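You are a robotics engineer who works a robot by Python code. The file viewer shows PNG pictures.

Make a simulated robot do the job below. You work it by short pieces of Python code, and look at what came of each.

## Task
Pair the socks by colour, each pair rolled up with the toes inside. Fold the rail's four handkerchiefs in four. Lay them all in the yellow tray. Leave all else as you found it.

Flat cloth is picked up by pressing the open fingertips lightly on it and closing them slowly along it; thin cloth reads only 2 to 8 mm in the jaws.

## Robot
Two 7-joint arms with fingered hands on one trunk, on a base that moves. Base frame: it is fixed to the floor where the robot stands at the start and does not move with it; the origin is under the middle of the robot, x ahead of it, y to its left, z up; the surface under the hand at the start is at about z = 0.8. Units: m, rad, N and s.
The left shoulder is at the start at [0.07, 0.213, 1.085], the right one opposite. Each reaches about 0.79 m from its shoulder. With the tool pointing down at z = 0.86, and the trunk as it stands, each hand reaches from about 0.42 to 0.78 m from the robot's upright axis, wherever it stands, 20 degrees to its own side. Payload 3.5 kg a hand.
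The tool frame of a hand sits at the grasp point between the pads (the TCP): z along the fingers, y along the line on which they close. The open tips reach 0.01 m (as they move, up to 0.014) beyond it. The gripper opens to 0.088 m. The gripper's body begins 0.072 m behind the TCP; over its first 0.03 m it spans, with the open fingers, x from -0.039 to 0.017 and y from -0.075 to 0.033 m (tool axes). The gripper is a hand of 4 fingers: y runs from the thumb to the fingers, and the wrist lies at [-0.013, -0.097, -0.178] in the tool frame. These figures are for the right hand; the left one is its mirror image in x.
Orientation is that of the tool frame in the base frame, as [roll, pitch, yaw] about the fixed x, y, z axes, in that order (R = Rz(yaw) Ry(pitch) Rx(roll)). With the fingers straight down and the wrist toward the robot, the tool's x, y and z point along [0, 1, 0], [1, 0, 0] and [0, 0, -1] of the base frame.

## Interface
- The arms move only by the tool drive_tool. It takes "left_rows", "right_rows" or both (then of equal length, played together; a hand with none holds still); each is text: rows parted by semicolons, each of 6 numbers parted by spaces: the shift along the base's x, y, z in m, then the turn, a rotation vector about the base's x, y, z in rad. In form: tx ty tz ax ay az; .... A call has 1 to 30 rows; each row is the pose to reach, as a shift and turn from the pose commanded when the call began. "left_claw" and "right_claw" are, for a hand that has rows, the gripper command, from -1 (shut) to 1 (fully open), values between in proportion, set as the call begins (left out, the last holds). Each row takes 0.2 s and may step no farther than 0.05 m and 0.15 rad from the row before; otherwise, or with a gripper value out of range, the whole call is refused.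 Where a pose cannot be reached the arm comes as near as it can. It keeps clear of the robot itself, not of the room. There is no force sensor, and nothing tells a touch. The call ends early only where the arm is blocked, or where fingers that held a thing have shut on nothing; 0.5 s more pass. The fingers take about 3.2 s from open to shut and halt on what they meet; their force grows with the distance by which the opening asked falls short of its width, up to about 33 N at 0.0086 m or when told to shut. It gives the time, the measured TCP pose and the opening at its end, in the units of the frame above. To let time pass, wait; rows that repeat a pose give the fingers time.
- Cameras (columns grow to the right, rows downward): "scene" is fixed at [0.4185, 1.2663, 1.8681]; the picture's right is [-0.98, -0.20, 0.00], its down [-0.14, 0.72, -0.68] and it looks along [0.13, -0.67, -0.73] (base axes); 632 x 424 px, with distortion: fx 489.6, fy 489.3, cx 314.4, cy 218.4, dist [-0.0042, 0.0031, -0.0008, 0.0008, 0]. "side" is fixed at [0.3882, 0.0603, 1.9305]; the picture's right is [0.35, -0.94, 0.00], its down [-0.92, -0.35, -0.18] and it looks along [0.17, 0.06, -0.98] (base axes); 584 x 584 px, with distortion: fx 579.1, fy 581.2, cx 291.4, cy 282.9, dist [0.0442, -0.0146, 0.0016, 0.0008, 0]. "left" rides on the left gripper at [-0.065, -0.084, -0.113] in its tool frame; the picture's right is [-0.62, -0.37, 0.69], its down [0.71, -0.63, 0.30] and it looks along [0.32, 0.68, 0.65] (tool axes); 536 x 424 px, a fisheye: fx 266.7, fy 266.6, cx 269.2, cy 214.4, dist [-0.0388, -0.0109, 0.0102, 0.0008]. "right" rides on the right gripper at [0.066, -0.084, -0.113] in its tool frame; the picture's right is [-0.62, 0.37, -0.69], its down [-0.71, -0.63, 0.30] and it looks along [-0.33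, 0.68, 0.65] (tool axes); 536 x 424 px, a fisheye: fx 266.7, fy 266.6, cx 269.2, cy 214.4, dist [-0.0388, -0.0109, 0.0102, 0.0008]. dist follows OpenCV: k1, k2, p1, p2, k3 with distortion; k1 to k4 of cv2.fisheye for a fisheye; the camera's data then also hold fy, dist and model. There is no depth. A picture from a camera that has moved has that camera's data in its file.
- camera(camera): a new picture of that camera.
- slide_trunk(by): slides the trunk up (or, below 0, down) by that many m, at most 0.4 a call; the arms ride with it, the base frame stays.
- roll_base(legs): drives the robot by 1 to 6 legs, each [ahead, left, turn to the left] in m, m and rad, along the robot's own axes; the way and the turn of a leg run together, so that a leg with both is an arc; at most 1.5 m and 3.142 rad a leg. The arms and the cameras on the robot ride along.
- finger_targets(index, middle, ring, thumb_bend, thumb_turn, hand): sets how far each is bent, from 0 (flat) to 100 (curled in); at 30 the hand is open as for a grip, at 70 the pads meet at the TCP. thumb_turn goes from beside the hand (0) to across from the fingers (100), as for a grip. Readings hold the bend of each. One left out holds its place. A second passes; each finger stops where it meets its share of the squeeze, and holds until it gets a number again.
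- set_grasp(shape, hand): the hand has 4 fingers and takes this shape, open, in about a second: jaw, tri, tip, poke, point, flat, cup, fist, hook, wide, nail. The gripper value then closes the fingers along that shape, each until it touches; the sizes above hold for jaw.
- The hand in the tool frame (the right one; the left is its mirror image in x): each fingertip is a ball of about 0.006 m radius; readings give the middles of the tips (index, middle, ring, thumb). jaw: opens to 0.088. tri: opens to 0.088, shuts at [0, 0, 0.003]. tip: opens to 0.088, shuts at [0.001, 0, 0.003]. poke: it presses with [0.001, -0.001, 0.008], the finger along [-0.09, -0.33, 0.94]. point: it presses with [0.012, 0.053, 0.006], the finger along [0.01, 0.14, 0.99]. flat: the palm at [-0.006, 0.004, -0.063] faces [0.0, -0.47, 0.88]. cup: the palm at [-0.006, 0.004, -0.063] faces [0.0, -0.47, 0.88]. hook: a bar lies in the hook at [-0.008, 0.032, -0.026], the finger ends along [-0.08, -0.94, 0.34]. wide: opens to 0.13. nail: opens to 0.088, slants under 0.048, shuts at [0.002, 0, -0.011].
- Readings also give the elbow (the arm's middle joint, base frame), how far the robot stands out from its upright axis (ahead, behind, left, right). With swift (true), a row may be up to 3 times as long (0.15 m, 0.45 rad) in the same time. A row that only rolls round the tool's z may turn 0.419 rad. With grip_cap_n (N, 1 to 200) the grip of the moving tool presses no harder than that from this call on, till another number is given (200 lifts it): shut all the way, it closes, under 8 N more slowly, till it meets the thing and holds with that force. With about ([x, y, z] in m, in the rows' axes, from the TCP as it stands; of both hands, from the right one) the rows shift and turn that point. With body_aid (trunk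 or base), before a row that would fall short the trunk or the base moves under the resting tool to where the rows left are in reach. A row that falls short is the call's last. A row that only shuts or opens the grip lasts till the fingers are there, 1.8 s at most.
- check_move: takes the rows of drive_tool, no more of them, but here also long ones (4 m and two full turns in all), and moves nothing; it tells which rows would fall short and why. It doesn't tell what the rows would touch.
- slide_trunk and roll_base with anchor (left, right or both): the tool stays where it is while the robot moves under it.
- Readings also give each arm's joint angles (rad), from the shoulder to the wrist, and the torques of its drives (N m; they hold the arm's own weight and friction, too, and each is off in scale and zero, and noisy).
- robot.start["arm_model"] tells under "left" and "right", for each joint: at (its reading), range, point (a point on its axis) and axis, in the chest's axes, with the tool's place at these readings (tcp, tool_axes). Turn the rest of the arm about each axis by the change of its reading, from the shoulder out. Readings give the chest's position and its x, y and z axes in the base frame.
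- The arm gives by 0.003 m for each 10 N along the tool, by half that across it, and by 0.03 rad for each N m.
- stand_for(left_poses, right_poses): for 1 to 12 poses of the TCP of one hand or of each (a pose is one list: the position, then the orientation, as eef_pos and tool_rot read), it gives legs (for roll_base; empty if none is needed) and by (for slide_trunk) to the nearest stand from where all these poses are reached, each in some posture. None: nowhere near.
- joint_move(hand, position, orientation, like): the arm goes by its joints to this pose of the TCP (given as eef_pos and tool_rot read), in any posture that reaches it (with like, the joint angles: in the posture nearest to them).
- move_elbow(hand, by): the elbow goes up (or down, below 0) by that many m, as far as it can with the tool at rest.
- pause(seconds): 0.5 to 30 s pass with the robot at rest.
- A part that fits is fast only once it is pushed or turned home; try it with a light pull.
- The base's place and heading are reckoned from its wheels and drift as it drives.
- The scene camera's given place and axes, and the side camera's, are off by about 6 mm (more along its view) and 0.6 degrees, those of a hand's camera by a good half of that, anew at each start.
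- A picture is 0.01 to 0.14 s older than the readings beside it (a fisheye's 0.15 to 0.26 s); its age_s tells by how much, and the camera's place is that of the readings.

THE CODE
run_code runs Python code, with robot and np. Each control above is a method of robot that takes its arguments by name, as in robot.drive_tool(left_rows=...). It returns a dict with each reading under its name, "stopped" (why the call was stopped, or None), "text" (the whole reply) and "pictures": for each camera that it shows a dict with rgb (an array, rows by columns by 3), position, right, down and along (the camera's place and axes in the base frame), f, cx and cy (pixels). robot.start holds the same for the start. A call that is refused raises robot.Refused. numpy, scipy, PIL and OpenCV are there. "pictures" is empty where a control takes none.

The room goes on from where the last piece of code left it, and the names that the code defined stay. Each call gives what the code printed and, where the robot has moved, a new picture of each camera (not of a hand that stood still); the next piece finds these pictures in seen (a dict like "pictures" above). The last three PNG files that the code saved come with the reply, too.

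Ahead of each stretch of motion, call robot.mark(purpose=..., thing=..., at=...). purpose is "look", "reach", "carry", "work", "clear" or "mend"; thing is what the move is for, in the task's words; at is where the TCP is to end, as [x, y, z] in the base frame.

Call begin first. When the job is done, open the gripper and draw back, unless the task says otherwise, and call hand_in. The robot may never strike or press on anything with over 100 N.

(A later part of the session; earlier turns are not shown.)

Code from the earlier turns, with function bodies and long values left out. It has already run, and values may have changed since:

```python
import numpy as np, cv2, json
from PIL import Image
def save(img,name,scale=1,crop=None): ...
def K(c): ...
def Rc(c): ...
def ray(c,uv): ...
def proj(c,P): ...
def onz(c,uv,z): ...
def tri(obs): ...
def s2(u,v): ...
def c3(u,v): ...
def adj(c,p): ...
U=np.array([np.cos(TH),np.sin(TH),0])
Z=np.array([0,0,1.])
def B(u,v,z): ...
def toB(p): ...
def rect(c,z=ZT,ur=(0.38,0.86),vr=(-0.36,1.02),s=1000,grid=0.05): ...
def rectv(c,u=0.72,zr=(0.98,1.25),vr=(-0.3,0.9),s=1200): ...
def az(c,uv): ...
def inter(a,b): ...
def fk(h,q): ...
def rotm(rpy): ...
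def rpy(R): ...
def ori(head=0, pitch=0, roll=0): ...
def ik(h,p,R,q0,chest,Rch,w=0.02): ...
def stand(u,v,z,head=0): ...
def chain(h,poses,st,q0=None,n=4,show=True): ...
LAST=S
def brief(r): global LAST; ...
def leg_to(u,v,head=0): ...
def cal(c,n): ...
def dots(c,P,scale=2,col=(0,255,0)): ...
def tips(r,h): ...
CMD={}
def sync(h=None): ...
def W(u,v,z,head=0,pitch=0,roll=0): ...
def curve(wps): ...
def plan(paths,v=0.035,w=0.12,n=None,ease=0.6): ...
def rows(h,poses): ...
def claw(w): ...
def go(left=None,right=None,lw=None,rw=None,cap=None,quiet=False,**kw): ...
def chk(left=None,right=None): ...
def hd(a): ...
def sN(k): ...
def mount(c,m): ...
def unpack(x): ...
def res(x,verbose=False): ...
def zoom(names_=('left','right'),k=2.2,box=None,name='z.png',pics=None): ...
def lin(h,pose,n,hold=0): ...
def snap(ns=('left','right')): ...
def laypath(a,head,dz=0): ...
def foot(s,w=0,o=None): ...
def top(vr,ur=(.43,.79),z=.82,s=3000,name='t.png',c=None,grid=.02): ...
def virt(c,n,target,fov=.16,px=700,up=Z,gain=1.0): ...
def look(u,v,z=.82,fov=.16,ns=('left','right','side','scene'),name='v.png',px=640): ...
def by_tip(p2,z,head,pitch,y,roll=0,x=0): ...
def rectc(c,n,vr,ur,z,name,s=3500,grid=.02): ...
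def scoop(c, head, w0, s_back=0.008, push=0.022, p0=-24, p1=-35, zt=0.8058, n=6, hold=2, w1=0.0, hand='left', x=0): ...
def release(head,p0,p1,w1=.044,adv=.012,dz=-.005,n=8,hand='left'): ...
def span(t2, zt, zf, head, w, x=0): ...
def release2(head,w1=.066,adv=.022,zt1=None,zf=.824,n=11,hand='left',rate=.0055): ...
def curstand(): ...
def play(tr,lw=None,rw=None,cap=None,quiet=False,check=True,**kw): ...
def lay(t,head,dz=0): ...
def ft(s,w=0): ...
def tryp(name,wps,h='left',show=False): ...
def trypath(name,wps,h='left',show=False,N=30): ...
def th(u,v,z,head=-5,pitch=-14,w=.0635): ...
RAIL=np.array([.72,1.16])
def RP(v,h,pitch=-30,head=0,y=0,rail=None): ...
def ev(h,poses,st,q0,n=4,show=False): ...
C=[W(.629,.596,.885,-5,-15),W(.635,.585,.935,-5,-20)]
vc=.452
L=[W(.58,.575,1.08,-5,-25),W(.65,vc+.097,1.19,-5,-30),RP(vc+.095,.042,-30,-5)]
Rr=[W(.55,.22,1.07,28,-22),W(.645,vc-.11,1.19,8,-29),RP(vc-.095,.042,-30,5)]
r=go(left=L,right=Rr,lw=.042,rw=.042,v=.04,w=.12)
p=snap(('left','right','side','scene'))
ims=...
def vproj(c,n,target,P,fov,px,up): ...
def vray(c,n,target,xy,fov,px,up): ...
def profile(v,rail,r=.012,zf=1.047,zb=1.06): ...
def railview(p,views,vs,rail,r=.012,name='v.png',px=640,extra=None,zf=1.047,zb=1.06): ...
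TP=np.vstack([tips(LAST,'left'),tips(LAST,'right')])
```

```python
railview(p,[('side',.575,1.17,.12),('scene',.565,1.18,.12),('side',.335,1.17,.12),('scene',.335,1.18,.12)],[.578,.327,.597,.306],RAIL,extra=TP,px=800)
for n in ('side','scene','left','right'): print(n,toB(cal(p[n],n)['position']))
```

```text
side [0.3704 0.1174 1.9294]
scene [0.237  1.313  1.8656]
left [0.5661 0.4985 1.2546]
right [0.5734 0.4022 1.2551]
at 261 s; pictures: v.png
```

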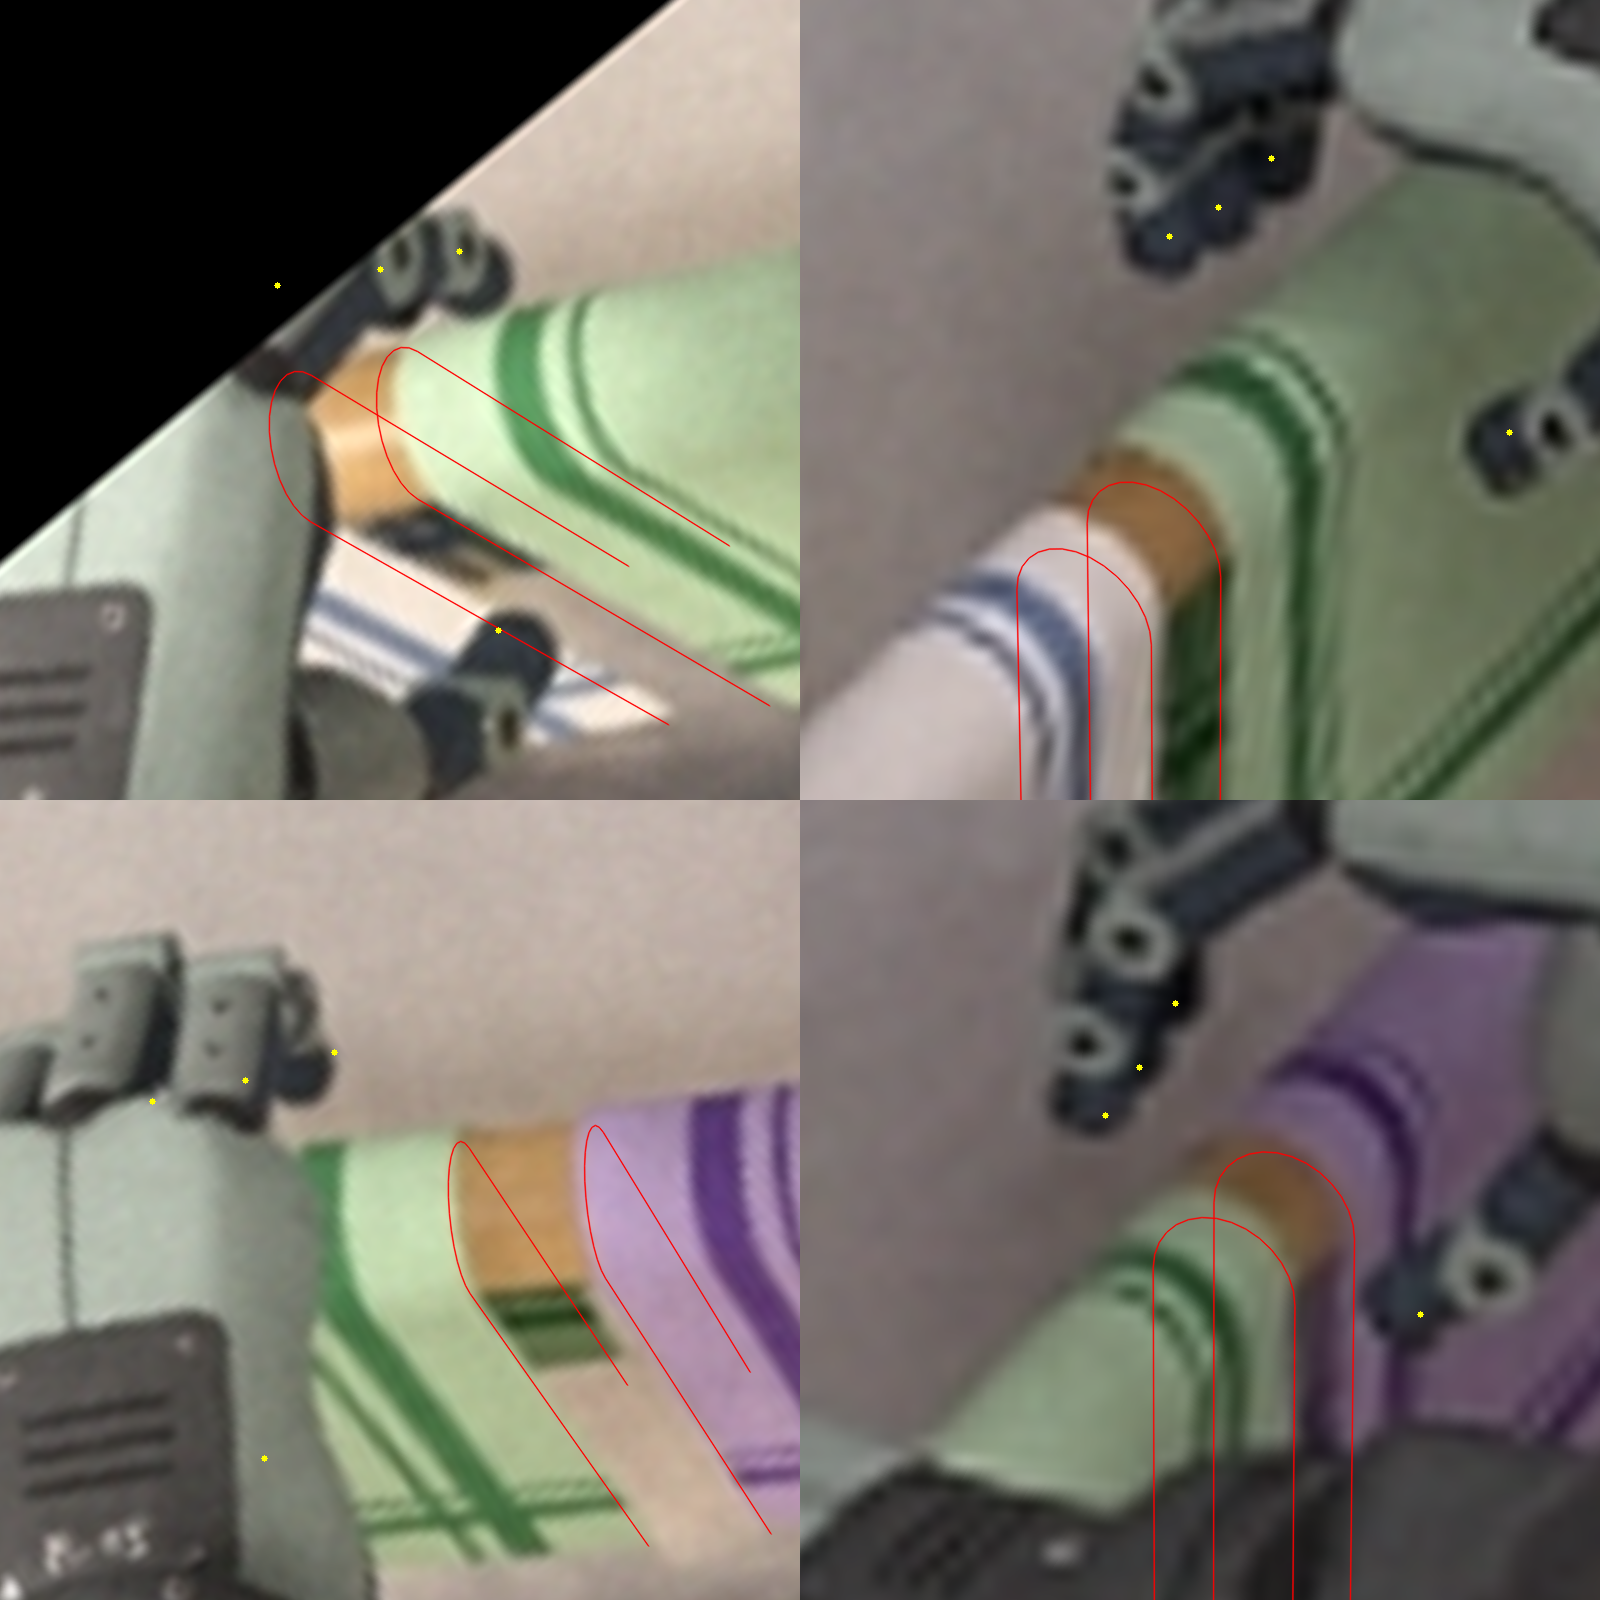

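```python
GL=RP(.544,.007,-30,-5,y=.0045);GR=RP(.352,.002,-30,5,y=.0015)
r=go(left=[RP(.545,.028,-30,-5,y=.0045),GL],right=[RP(.353,.026,-30,5,y=.0015),GR],v=.012,quiet=True)
r=play({'left':[GL]*3,'right':[GR]*3},lw=0,rw=0,cap=5)
print(r['text'][:200])
p=snap(('left','right','side','scene'))
TP=np.vstack([tips(LAST,'left'),tips(LAST,'right')])
railview(p,[('left',.55,1.16,.12),('right',.35,1.16,.12),('side',.34,1.17,.12),('scene',.555,1.17,.12)],[],RAIL,extra=TP)
```

```text
t 266.1 stopped None
  left uvz [0.7162 0.543  1.1794] head/pitch/roll [ -5.1 -30.8  -0.1] w 0.0062 q [ 2.54  0.49  0.46  1.6   0.29  0.18 -0.53] elb [0.28 0.66 1.38]
  right uvz [0.7178 0.3509 1.1703] head/pitch/roll [  5.1 -30.4   0. ] w 0.0114 q [ 2.37 -0.14  0.74  1.28  0.66  0.16 -0.11] elb [0.33 0.17 1.37]
  lag left [-2.7 -1.1  8.5] mm [-0.1 -0.8 -0.1] tips [  7.5   3.7   9.6   4.    4.6   0.9 -13.5   3.1] bend [67.0, 66.0, 70.0, 65.0, 100.0]
  lag right [-1.  -1.   5.2] mm [ 0.  -0.4  0.1] tips [ 11.3   4.   12.    4.    8.   -0.1 -15.3   2.8] bend [64.0, 64.0, 68.0, 62.0, 100.0]
clock: 266.1
left_eef_pos: [0.7856, 0.4367, 1.1794]
left_tool_rot: [2.604, 0.001, 1.34]
left_gripper_width: 0.0062
left_shape: jaw
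left_bend: [67.0, 66.0, 70.0, 65.0, 100.0]
left_fingertips: [[-0.0049
at 266 s; pictures: scene, right, left, side, v.png
```

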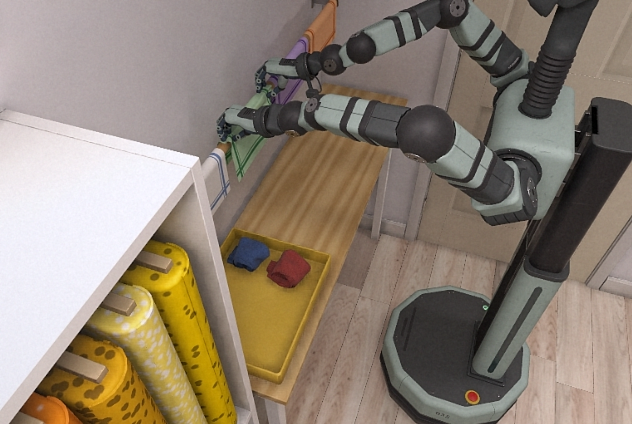

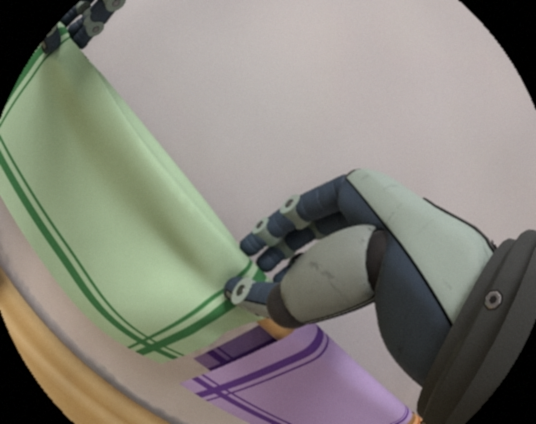

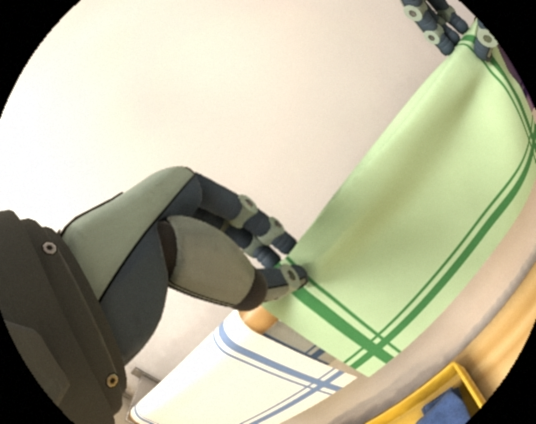

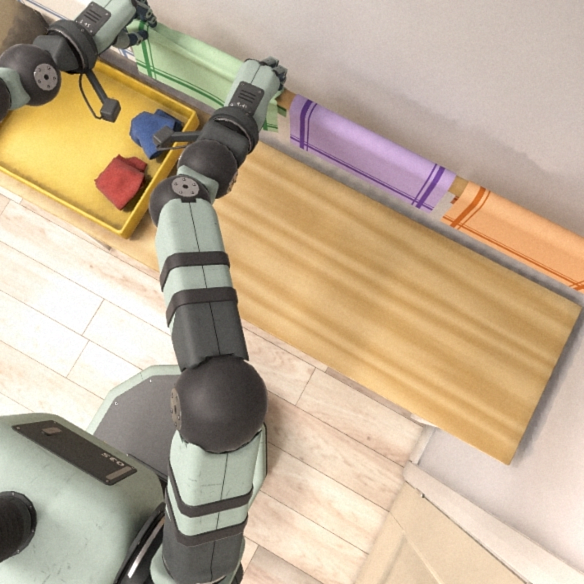

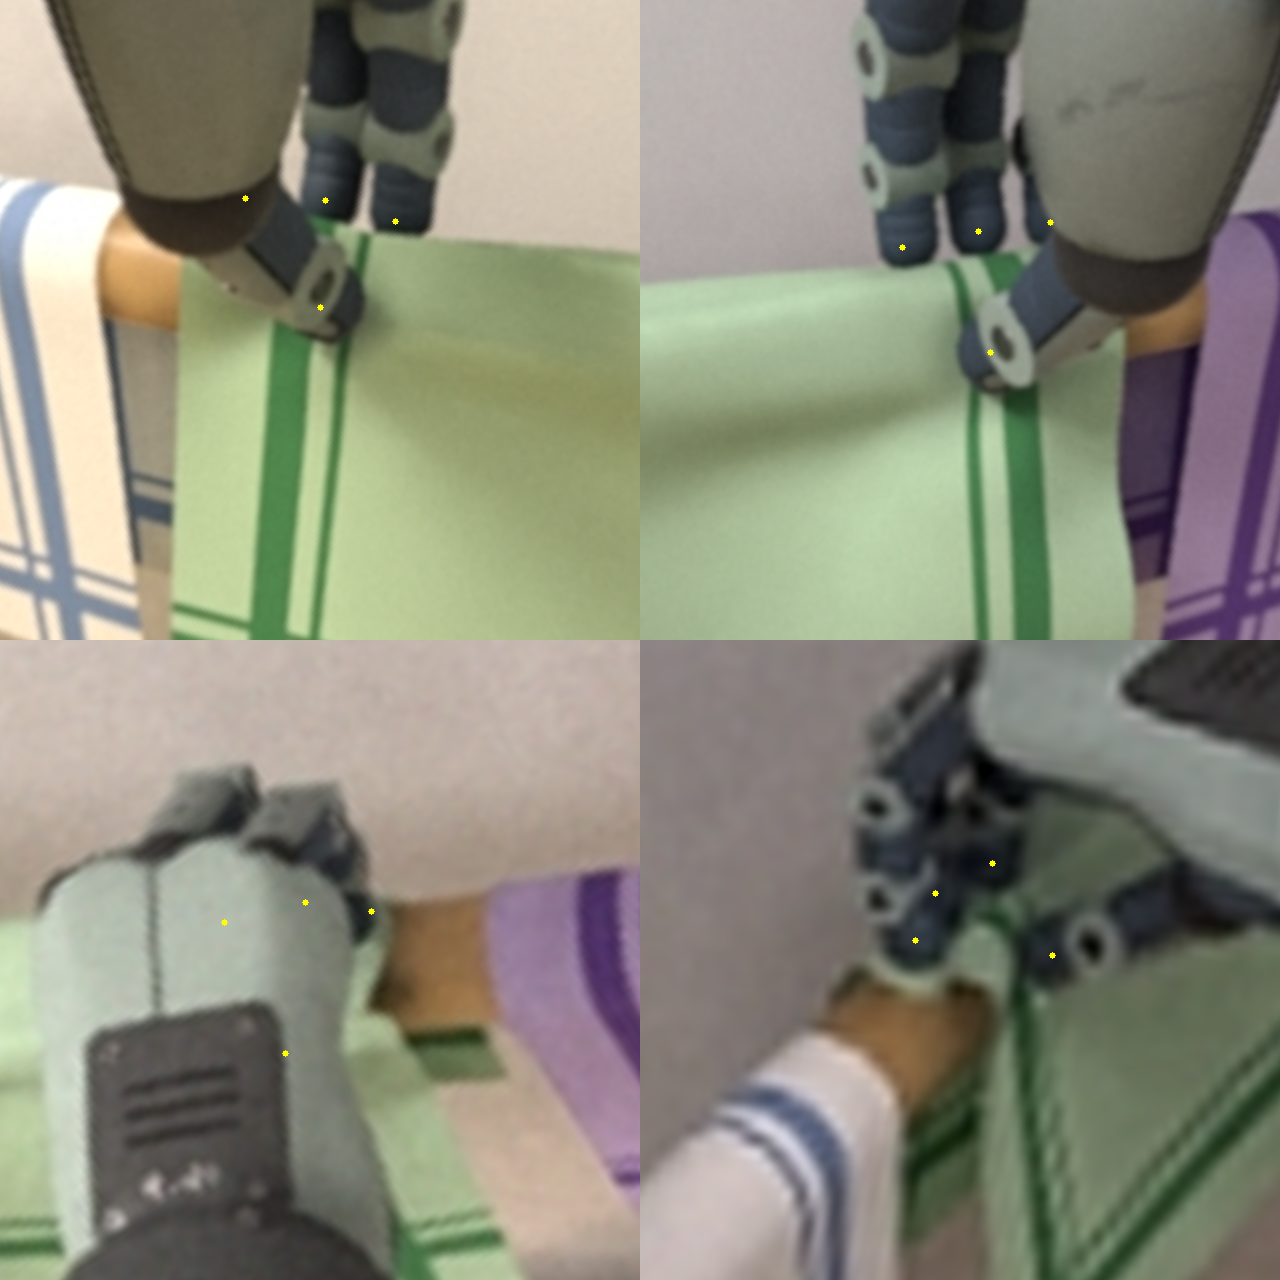

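```python
robot.mark(purpose='work',thing='green handkerchief',at=RP(.544,.022)[0].tolist())
GL2=RP(.544,.0195,-30,-5,y=.0045);GR2=RP(.352,.013,-30,5,y=.0015)
r=play({'left':lin('left',GL2,6,2),'right':lin('right',GR2,6,2)},lw=0,rw=0,cap=10)
p=snap(('left','right','side','scene'))
TP=np.vstack([tips(LAST,'left'),tips(LAST,'right')])
railview(p,[('left',.55,1.17,.12),('right',.35,1.17,.12),('left',.35,1.17,.12),('scene',.555,1.17,.12)],[],RAIL)
```

```text
t 268.7 stopped None
  left uvz [0.712  0.5442 1.1818] head/pitch/roll [ -5.1 -30.1  -0.1] w 0.0022 q [ 2.57  0.49  0.46  1.63  0.31  0.17 -0.52] elb [0.27 0.66 1.38]
  right uvz [0.7142 0.3497 1.1754] head/pitch/roll [  5.  -30.   -0.2] w 0.0038 q [ 2.4  -0.13  0.75  1.31  0.67  0.15 -0.1 ] elb [0.32 0.16 1.37]
  lag left [-0.6 -0.5  0.1] mm [-0.1 -0.1 -0.1] tips [ 4.6  3.3  3.4  1.7  3.4  0.  -6.8  1.2] bend [70.0, 71.0, 71.0, 68.0, 100.0]
  lag right [ 0.9 -1.7  0.8] mm [-0.2 -0.   0. ] tips [ 4.1  3.4  6.9  3.4  4.9 -0.5 -8.   0.7] bend [70.0, 69.0, 70.0, 67.0, 100.0]
at 269 s; pictures: scene, right, left, side, v.png
```

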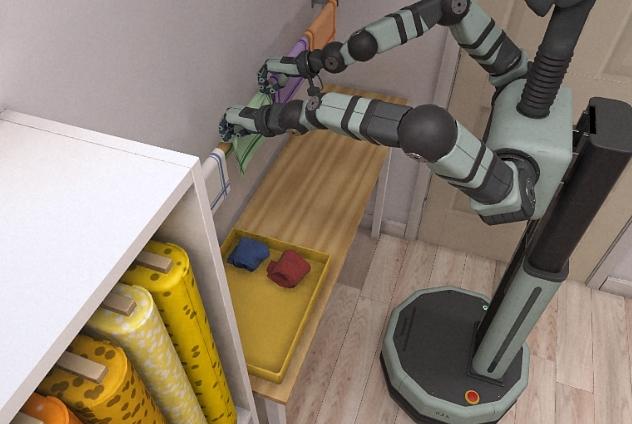

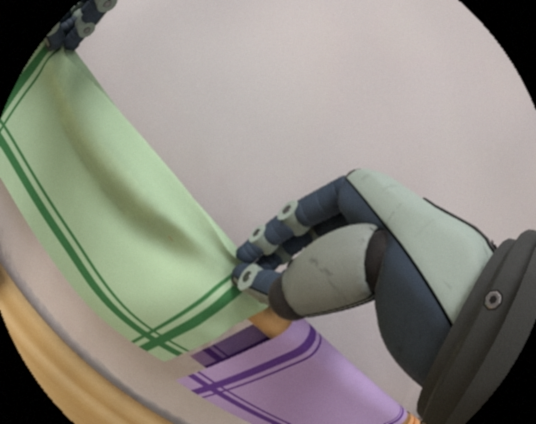

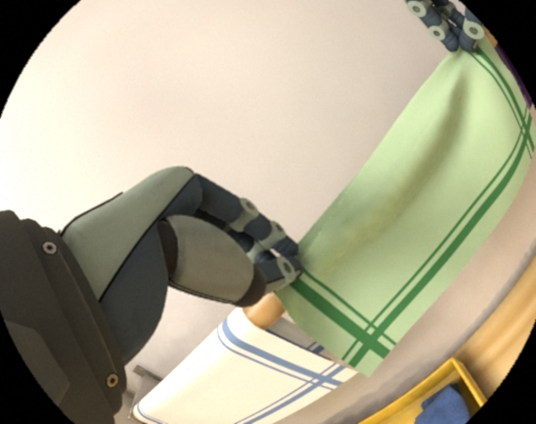

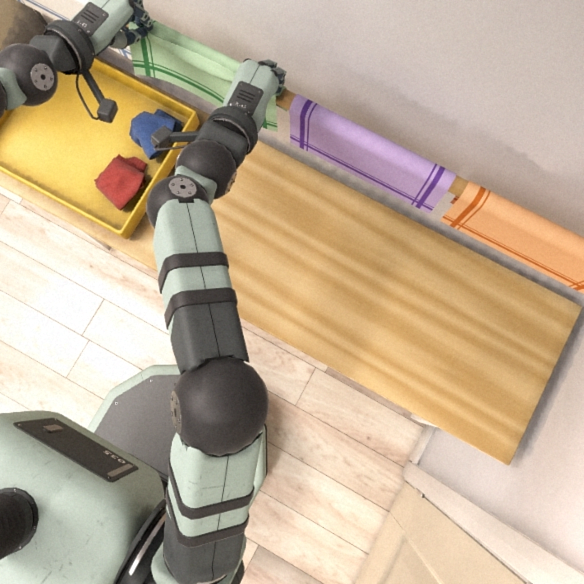

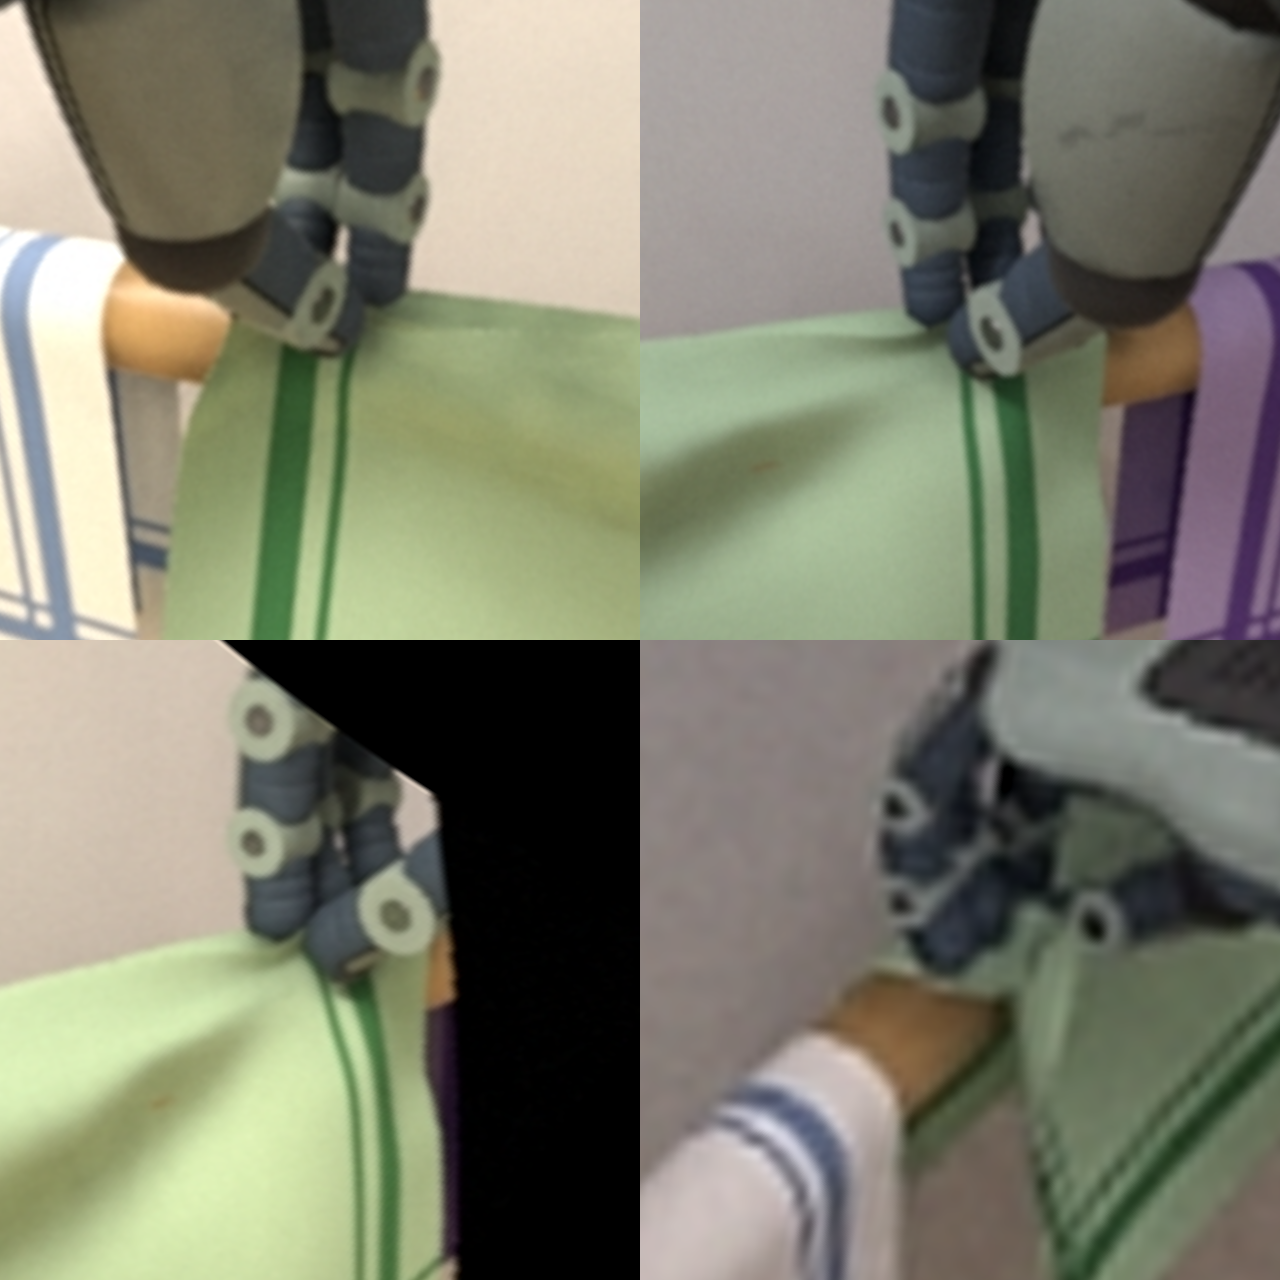

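```python
pl=toB(CMD['left'][0]);pr=toB(CMD['right'][0]);print(pl,pr)
robot.mark(purpose='carry',thing='green handkerchief',at=W(.57,.425,.82)[0].tolist())
r=go(left=[W(.70,pl[1],pl[2]+.035,-5,-30)],right=[W(.70,pr[1],pr[2]+.035,5,-30)],v=.012)
p=snap(('left','right','side','scene'))
railview(p,[('left',.52,1.17,.22),('right',.38,1.17,.22),('side',.45,1.17,.35),('scene',.52,1.17,.25)],[],RAIL)
```

```text
[0.7127 0.5446 1.1817] [0.7133 0.3514 1.1746]
t 270.5 stopped None
  left uvz [0.6996 0.5446 1.217 ] head/pitch/roll [ -5.1 -30.1  -0.1] w 0.0022 q [ 2.65  0.51  0.49  1.63  0.37  0.1  -0.52] elb [0.26 0.66 1.4 ]
  right uvz [0.7006 0.3508 1.2088] head/pitch/roll [  5.1 -29.9  -0.1] w 0.0035 q [ 2.48 -0.11  0.78  1.32  0.7   0.09 -0.1 ] elb [0.31 0.16 1.39]
  lag left [-0.4 -0.   0.3] mm [-0.1 -0.1 -0.1] tips [ 4.6  3.3  3.4  1.7  3.4  0.  -6.3  1.1] bend [70.0, 71.0, 71.0, 68.0, 100.0]
  lag right [ 0.6 -0.6 -0.8] mm [-0.1  0.1  0.1] tips [ 4.5  2.6  3.8  3.1  0.9 -1.2 -8.   0.7] bend [70.0, 70.0, 72.0, 67.0, 100.0]
at 271 s; pictures: scene, right, left, side, v.png
```

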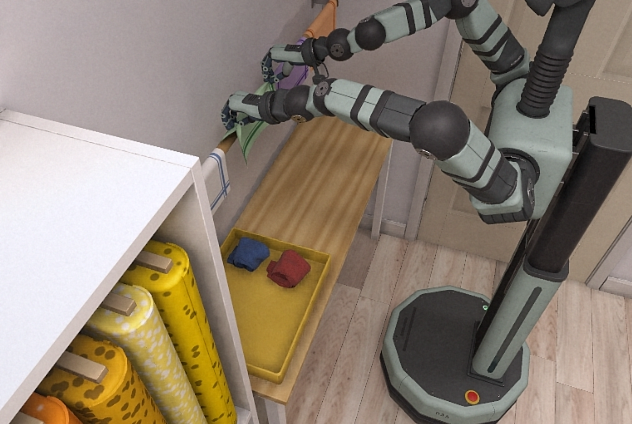

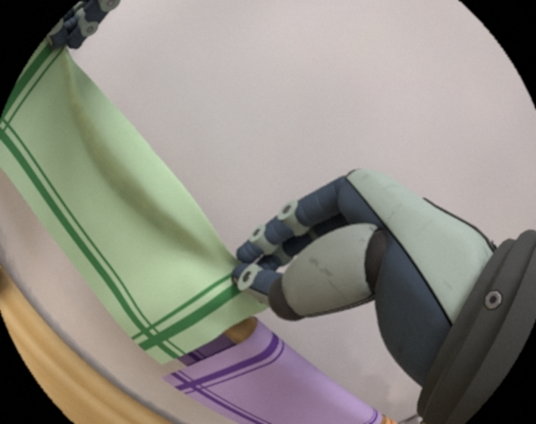

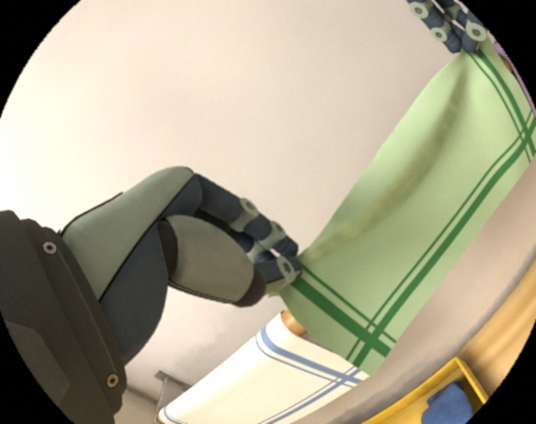

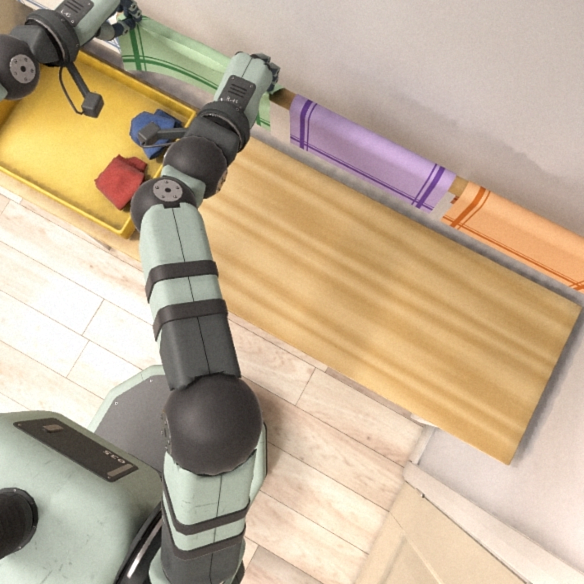

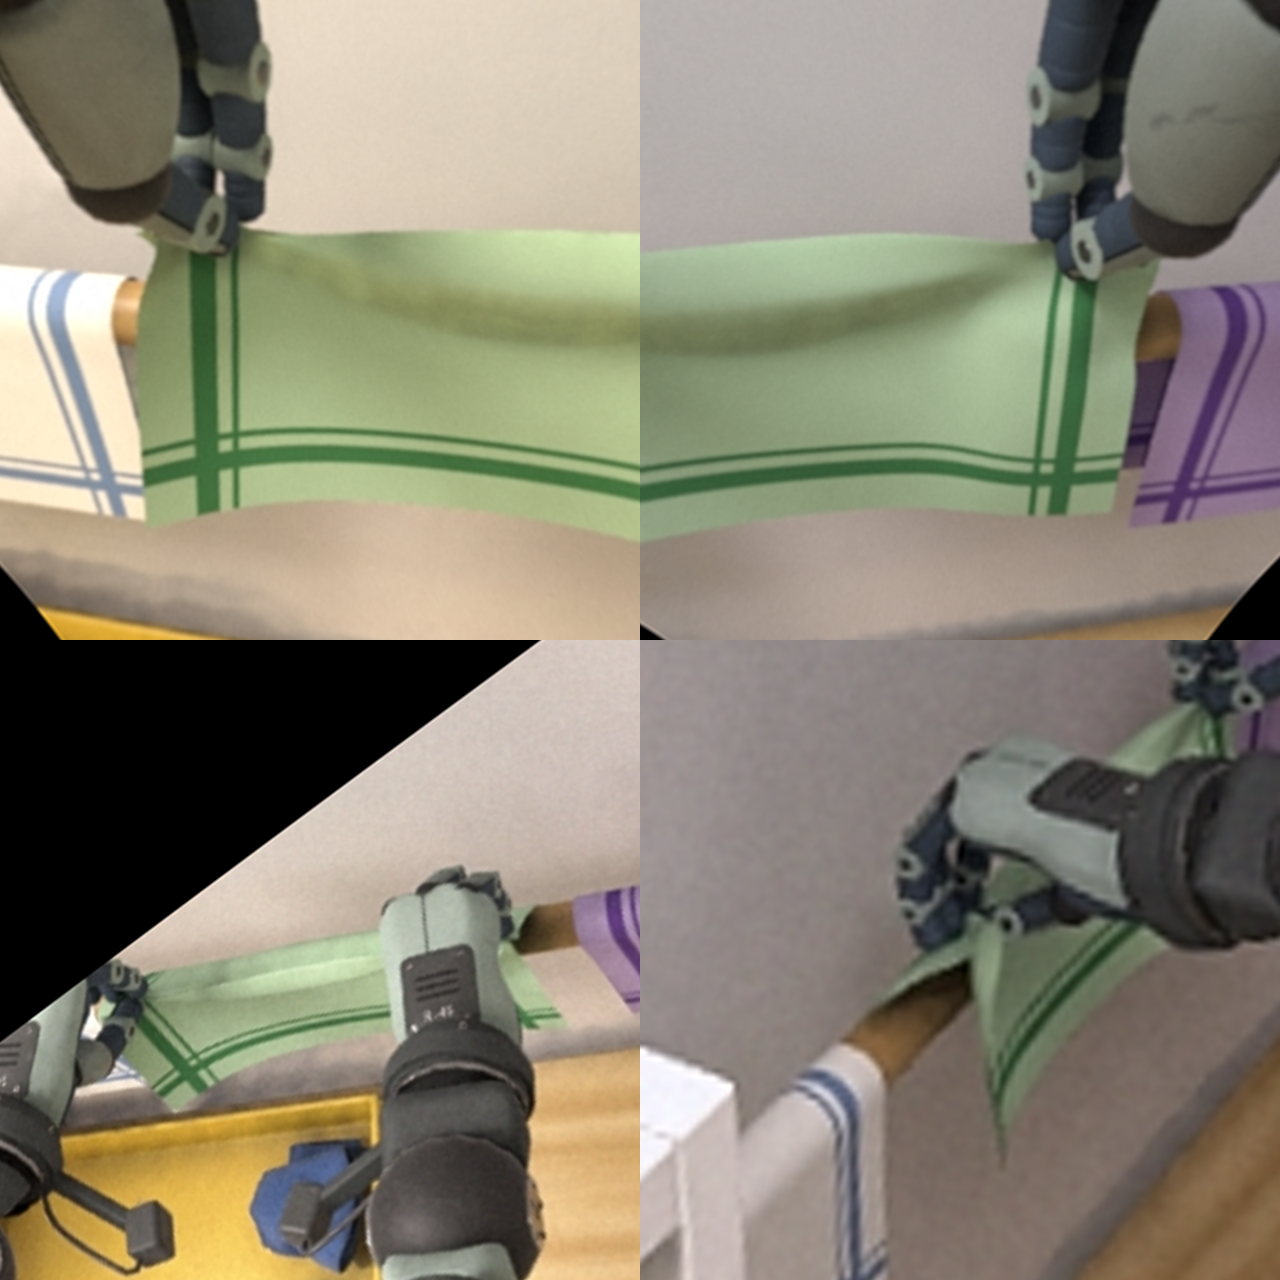

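```python
def both(seq,sp=.187,dz=.004,toe=5):
    L=[];R_=[]
    for s in seq:
        u,v,z,pt=s[:4]; spp=s[4] if len(s)>4 else sp
        L.append(W(u,v+spp/2,z+dz/2,-toe,pt));R_.append(W(u,v-spp/2,z-dz/2,toe,pt))
    return dict(left=L,right=R_)
seq=[(.665,.448,1.245,-30,.192),(.61,.43,1.235,-30,.191),(.605,.38,1.12,-30,.189),(.64,.34,.99,-30,.187),(.70,.33,.945,-30,.187)]
r=go(**both(seq),v=.03)
p=snap(('left','right','side','scene'))
railview(p,[('left',.36,.89,.3),('right',.30,.89,.3),('side',.33,.89,.35),('scene',.36,.89,.3)],[],RAIL)
```

```text
t 279.7 stopped None
  left uvz [0.6984 0.4222 0.9477] head/pitch/roll [ -5.2 -30.1  -0.1] w 0.0022 q [ 2.01  0.22  0.55  1.66  0.27  0.77 -0.36] elb [0.38 0.58 1.28]
  right uvz [0.7    0.2348 0.9426] head/pitch/roll [  5.2 -29.8  -0.1] w 0.0034 q [ 2.05  0.04  0.42  1.63  0.29  0.73 -0.14] elb [0.38 0.11 1.29]
  lag left [-1.6 -1.3  0.7] mm [-0.1 -0.1 -0.2] tips [ 4.6  3.3  3.4  1.7  3.4  0.  -6.3  1.1] bend [70.0, 71.0, 71.0, 68.0, 100.0]
  lag right [ 0.  -1.7 -0.4] mm [-0.1  0.2  0.2] tips [ 4.5  2.6  3.8  3.1  0.9 -1.2 -8.   0.7] bend [70.0, 70.0, 72.0, 67.0, 100.0]
at 280 s; pictures: scene, right, left, side, v.png
```

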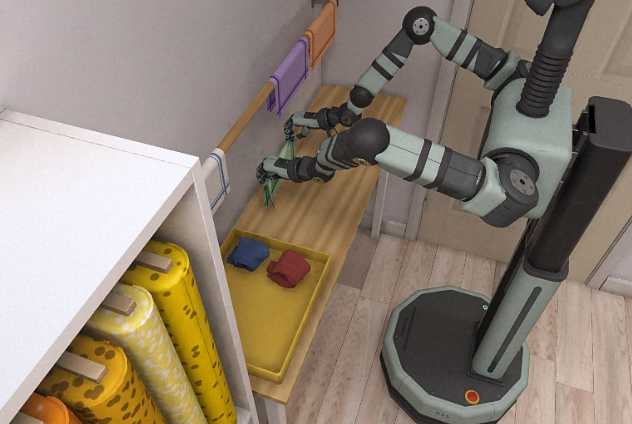

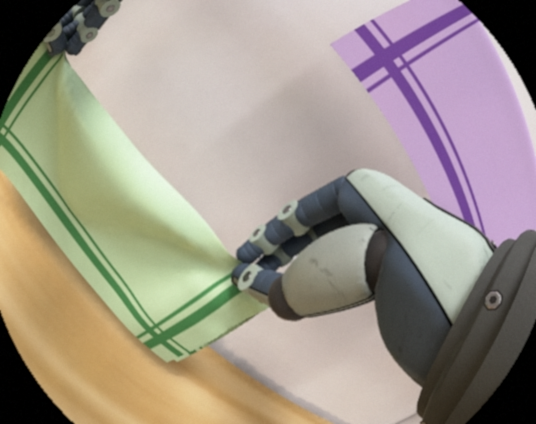

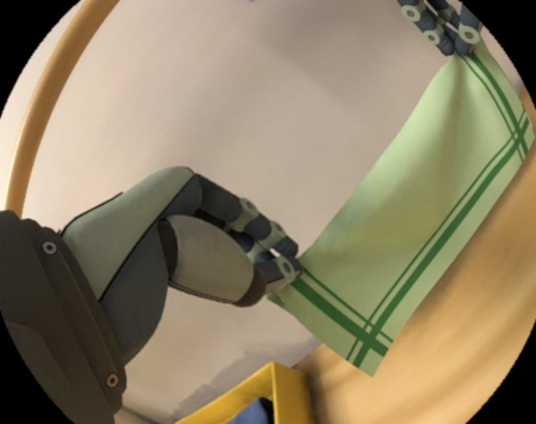

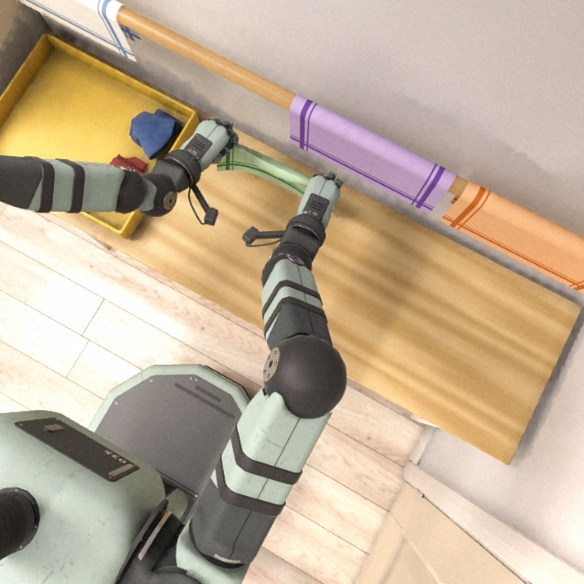

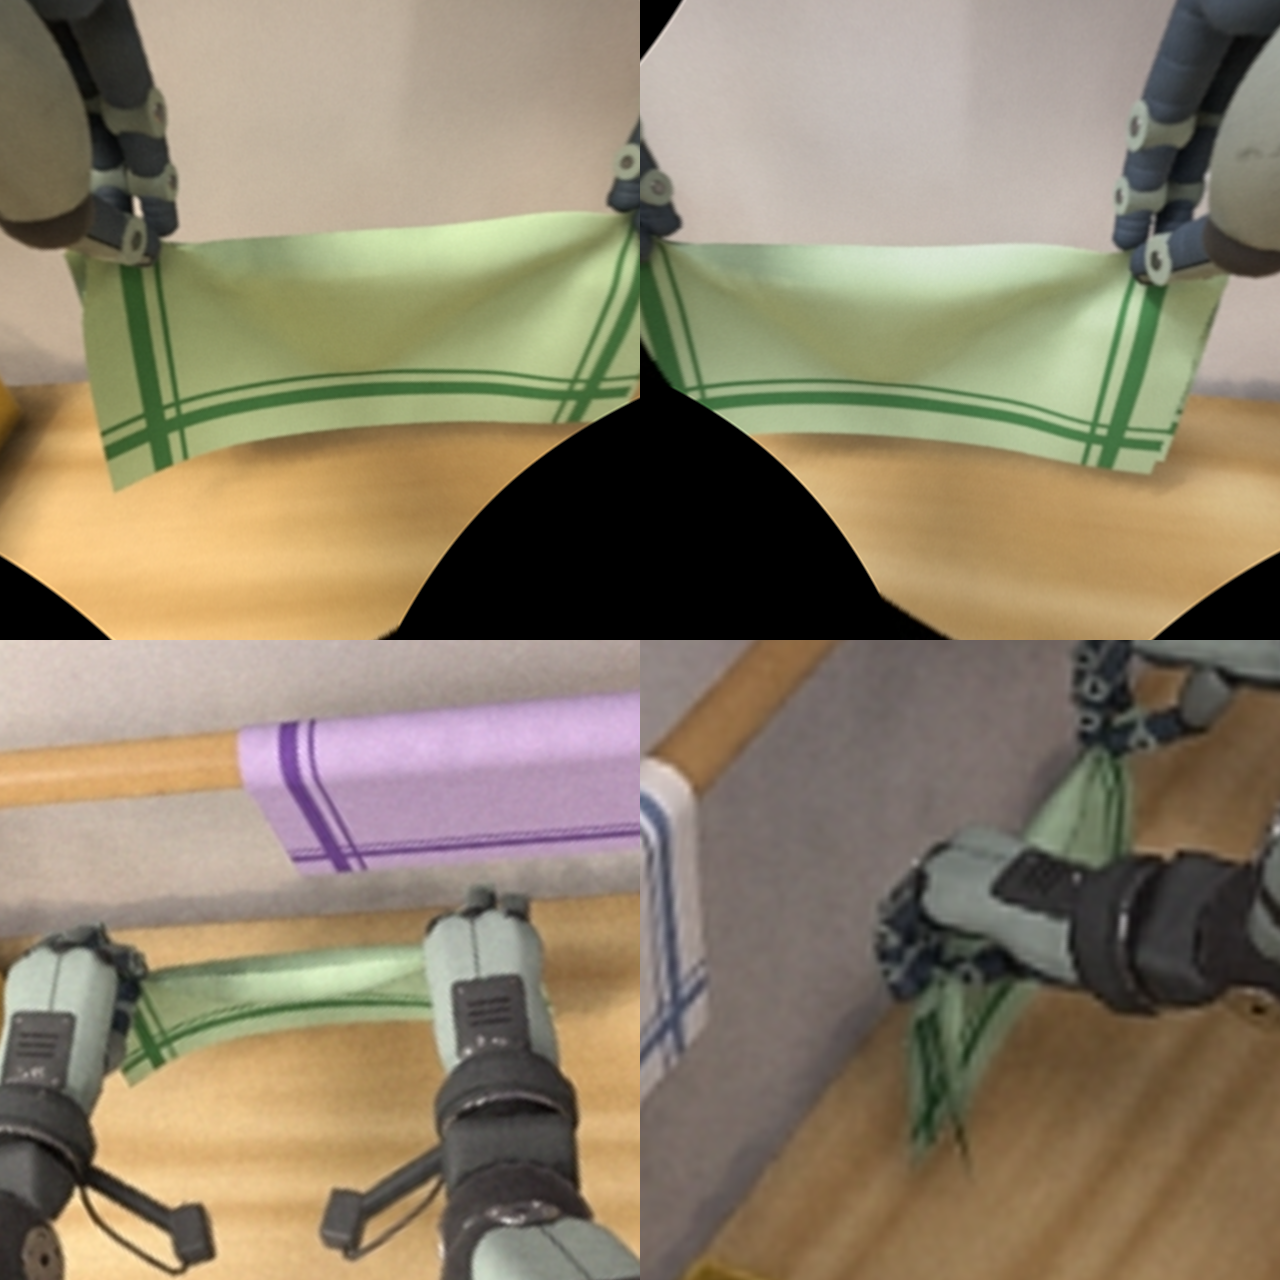

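```python
seq=[(.683,.33,.926,-30),(.652,.33,.903,-31),(.615,.33,.868,-33),(.583,.33,.835,-35),(.566,.33,.819,-36)]
robot.mark(purpose='work',thing='green handkerchief',at=W(.566,.4235,.82)[0].tolist())
r=go(**both(seq,sp=.189,dz=.003),v=.018)
p=snap(('left','right','side','scene'))
railview(p,[('left',.36,.81,.3),('right',.30,.81,.3),('side',.33,.81,.35),('scene',.36,.81,.3)],[],(.63,0))
```

```text
t 284.1 stopped None
  left uvz [0.5663 0.4247 0.8206] head/pitch/roll [ -5.2 -36.   -0.1] w 0.0022 q [ 1.72  0.04  0.29  1.9   0.04  1.44 -0.27] elb [0.41 0.54 1.19]
  right uvz [0.5663 0.2344 0.8173] head/pitch/roll [  5.1 -35.6  -0. ] w 0.0034 q [ 1.67  0.04  0.45  1.86  0.43  1.43 -0.03] elb [0.41 0.11 1.18]
  lag left [0.3 0.2 0.1] mm [-0.1 -0.  -0.2] tips [ 4.6  3.3  3.4  1.7  3.4  0.  -6.3  1.1] bend [70.0, 71.0, 71.0, 68.0, 100.0]
  lag right [ 0.3 -1.1 -0.2] mm [-0.   0.4  0.1] tips [ 4.5  2.6  3.8  3.1  0.9 -1.2 -8.   0.7] bend [70.0, 70.0, 72.0, 67.0, 100.0]
at 284 s; pictures: scene, right, left, side, v.png
```

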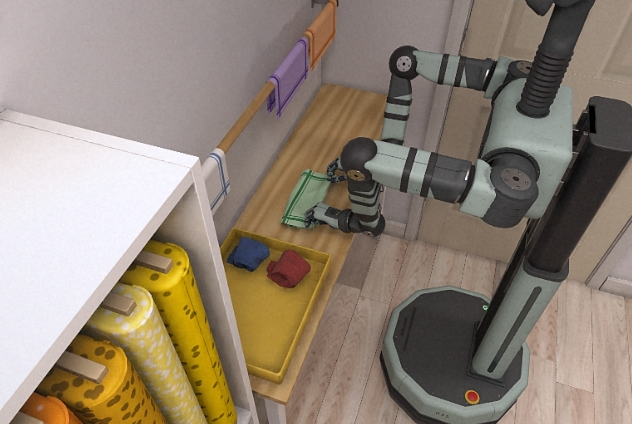

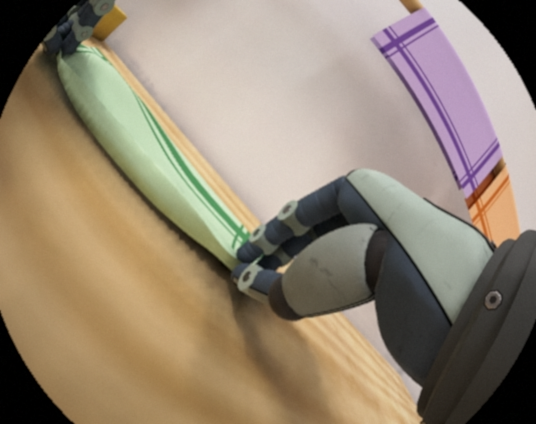

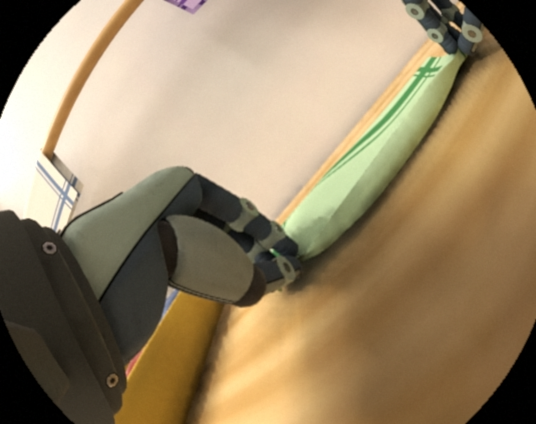

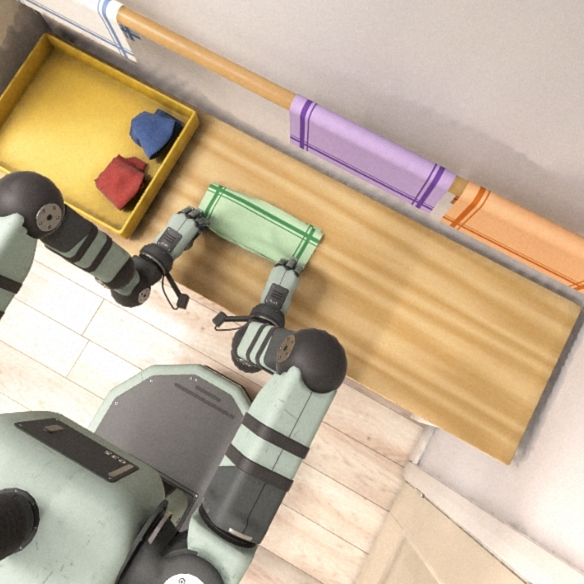

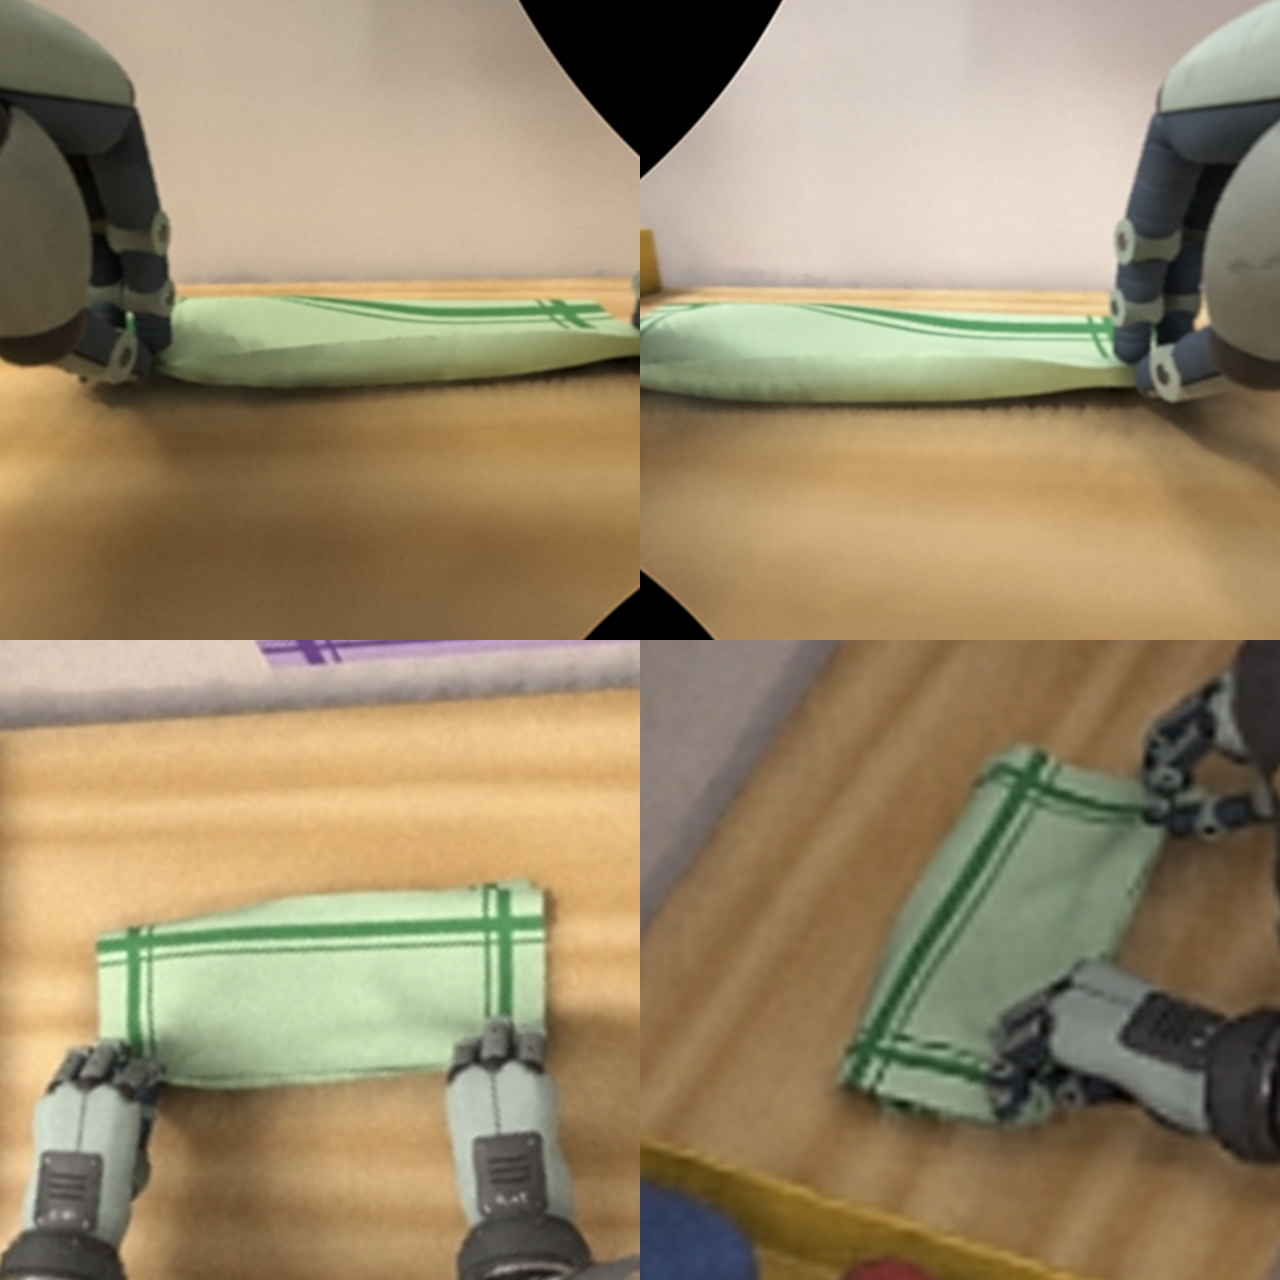

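```python
im=top((0.18,0.48),ur=(.53,.72),z=.805,s=5000,c=p['side'])
ims=[virt(p['scene'],'scene',B(.63,.43,.805),.14,640,up=Z,gain=1.5),virt(p['scene'],'scene',B(.63,.24,.805),.14,640,up=Z,gain=1.5),virt(p['right'],'right',B(.63,.42,.81),.14,640,up=Z,gain=1.),virt(p['left'],'left',B(.63,.24,.81),.14,640,up=Z,gain=1.)]
Image.fromarray(np.vstack([np.hstack(ims[:2]),np.hstack(ims[2:])])).save('v.png')
```

```text
at 284 s; pictures: t.png, v.png
```

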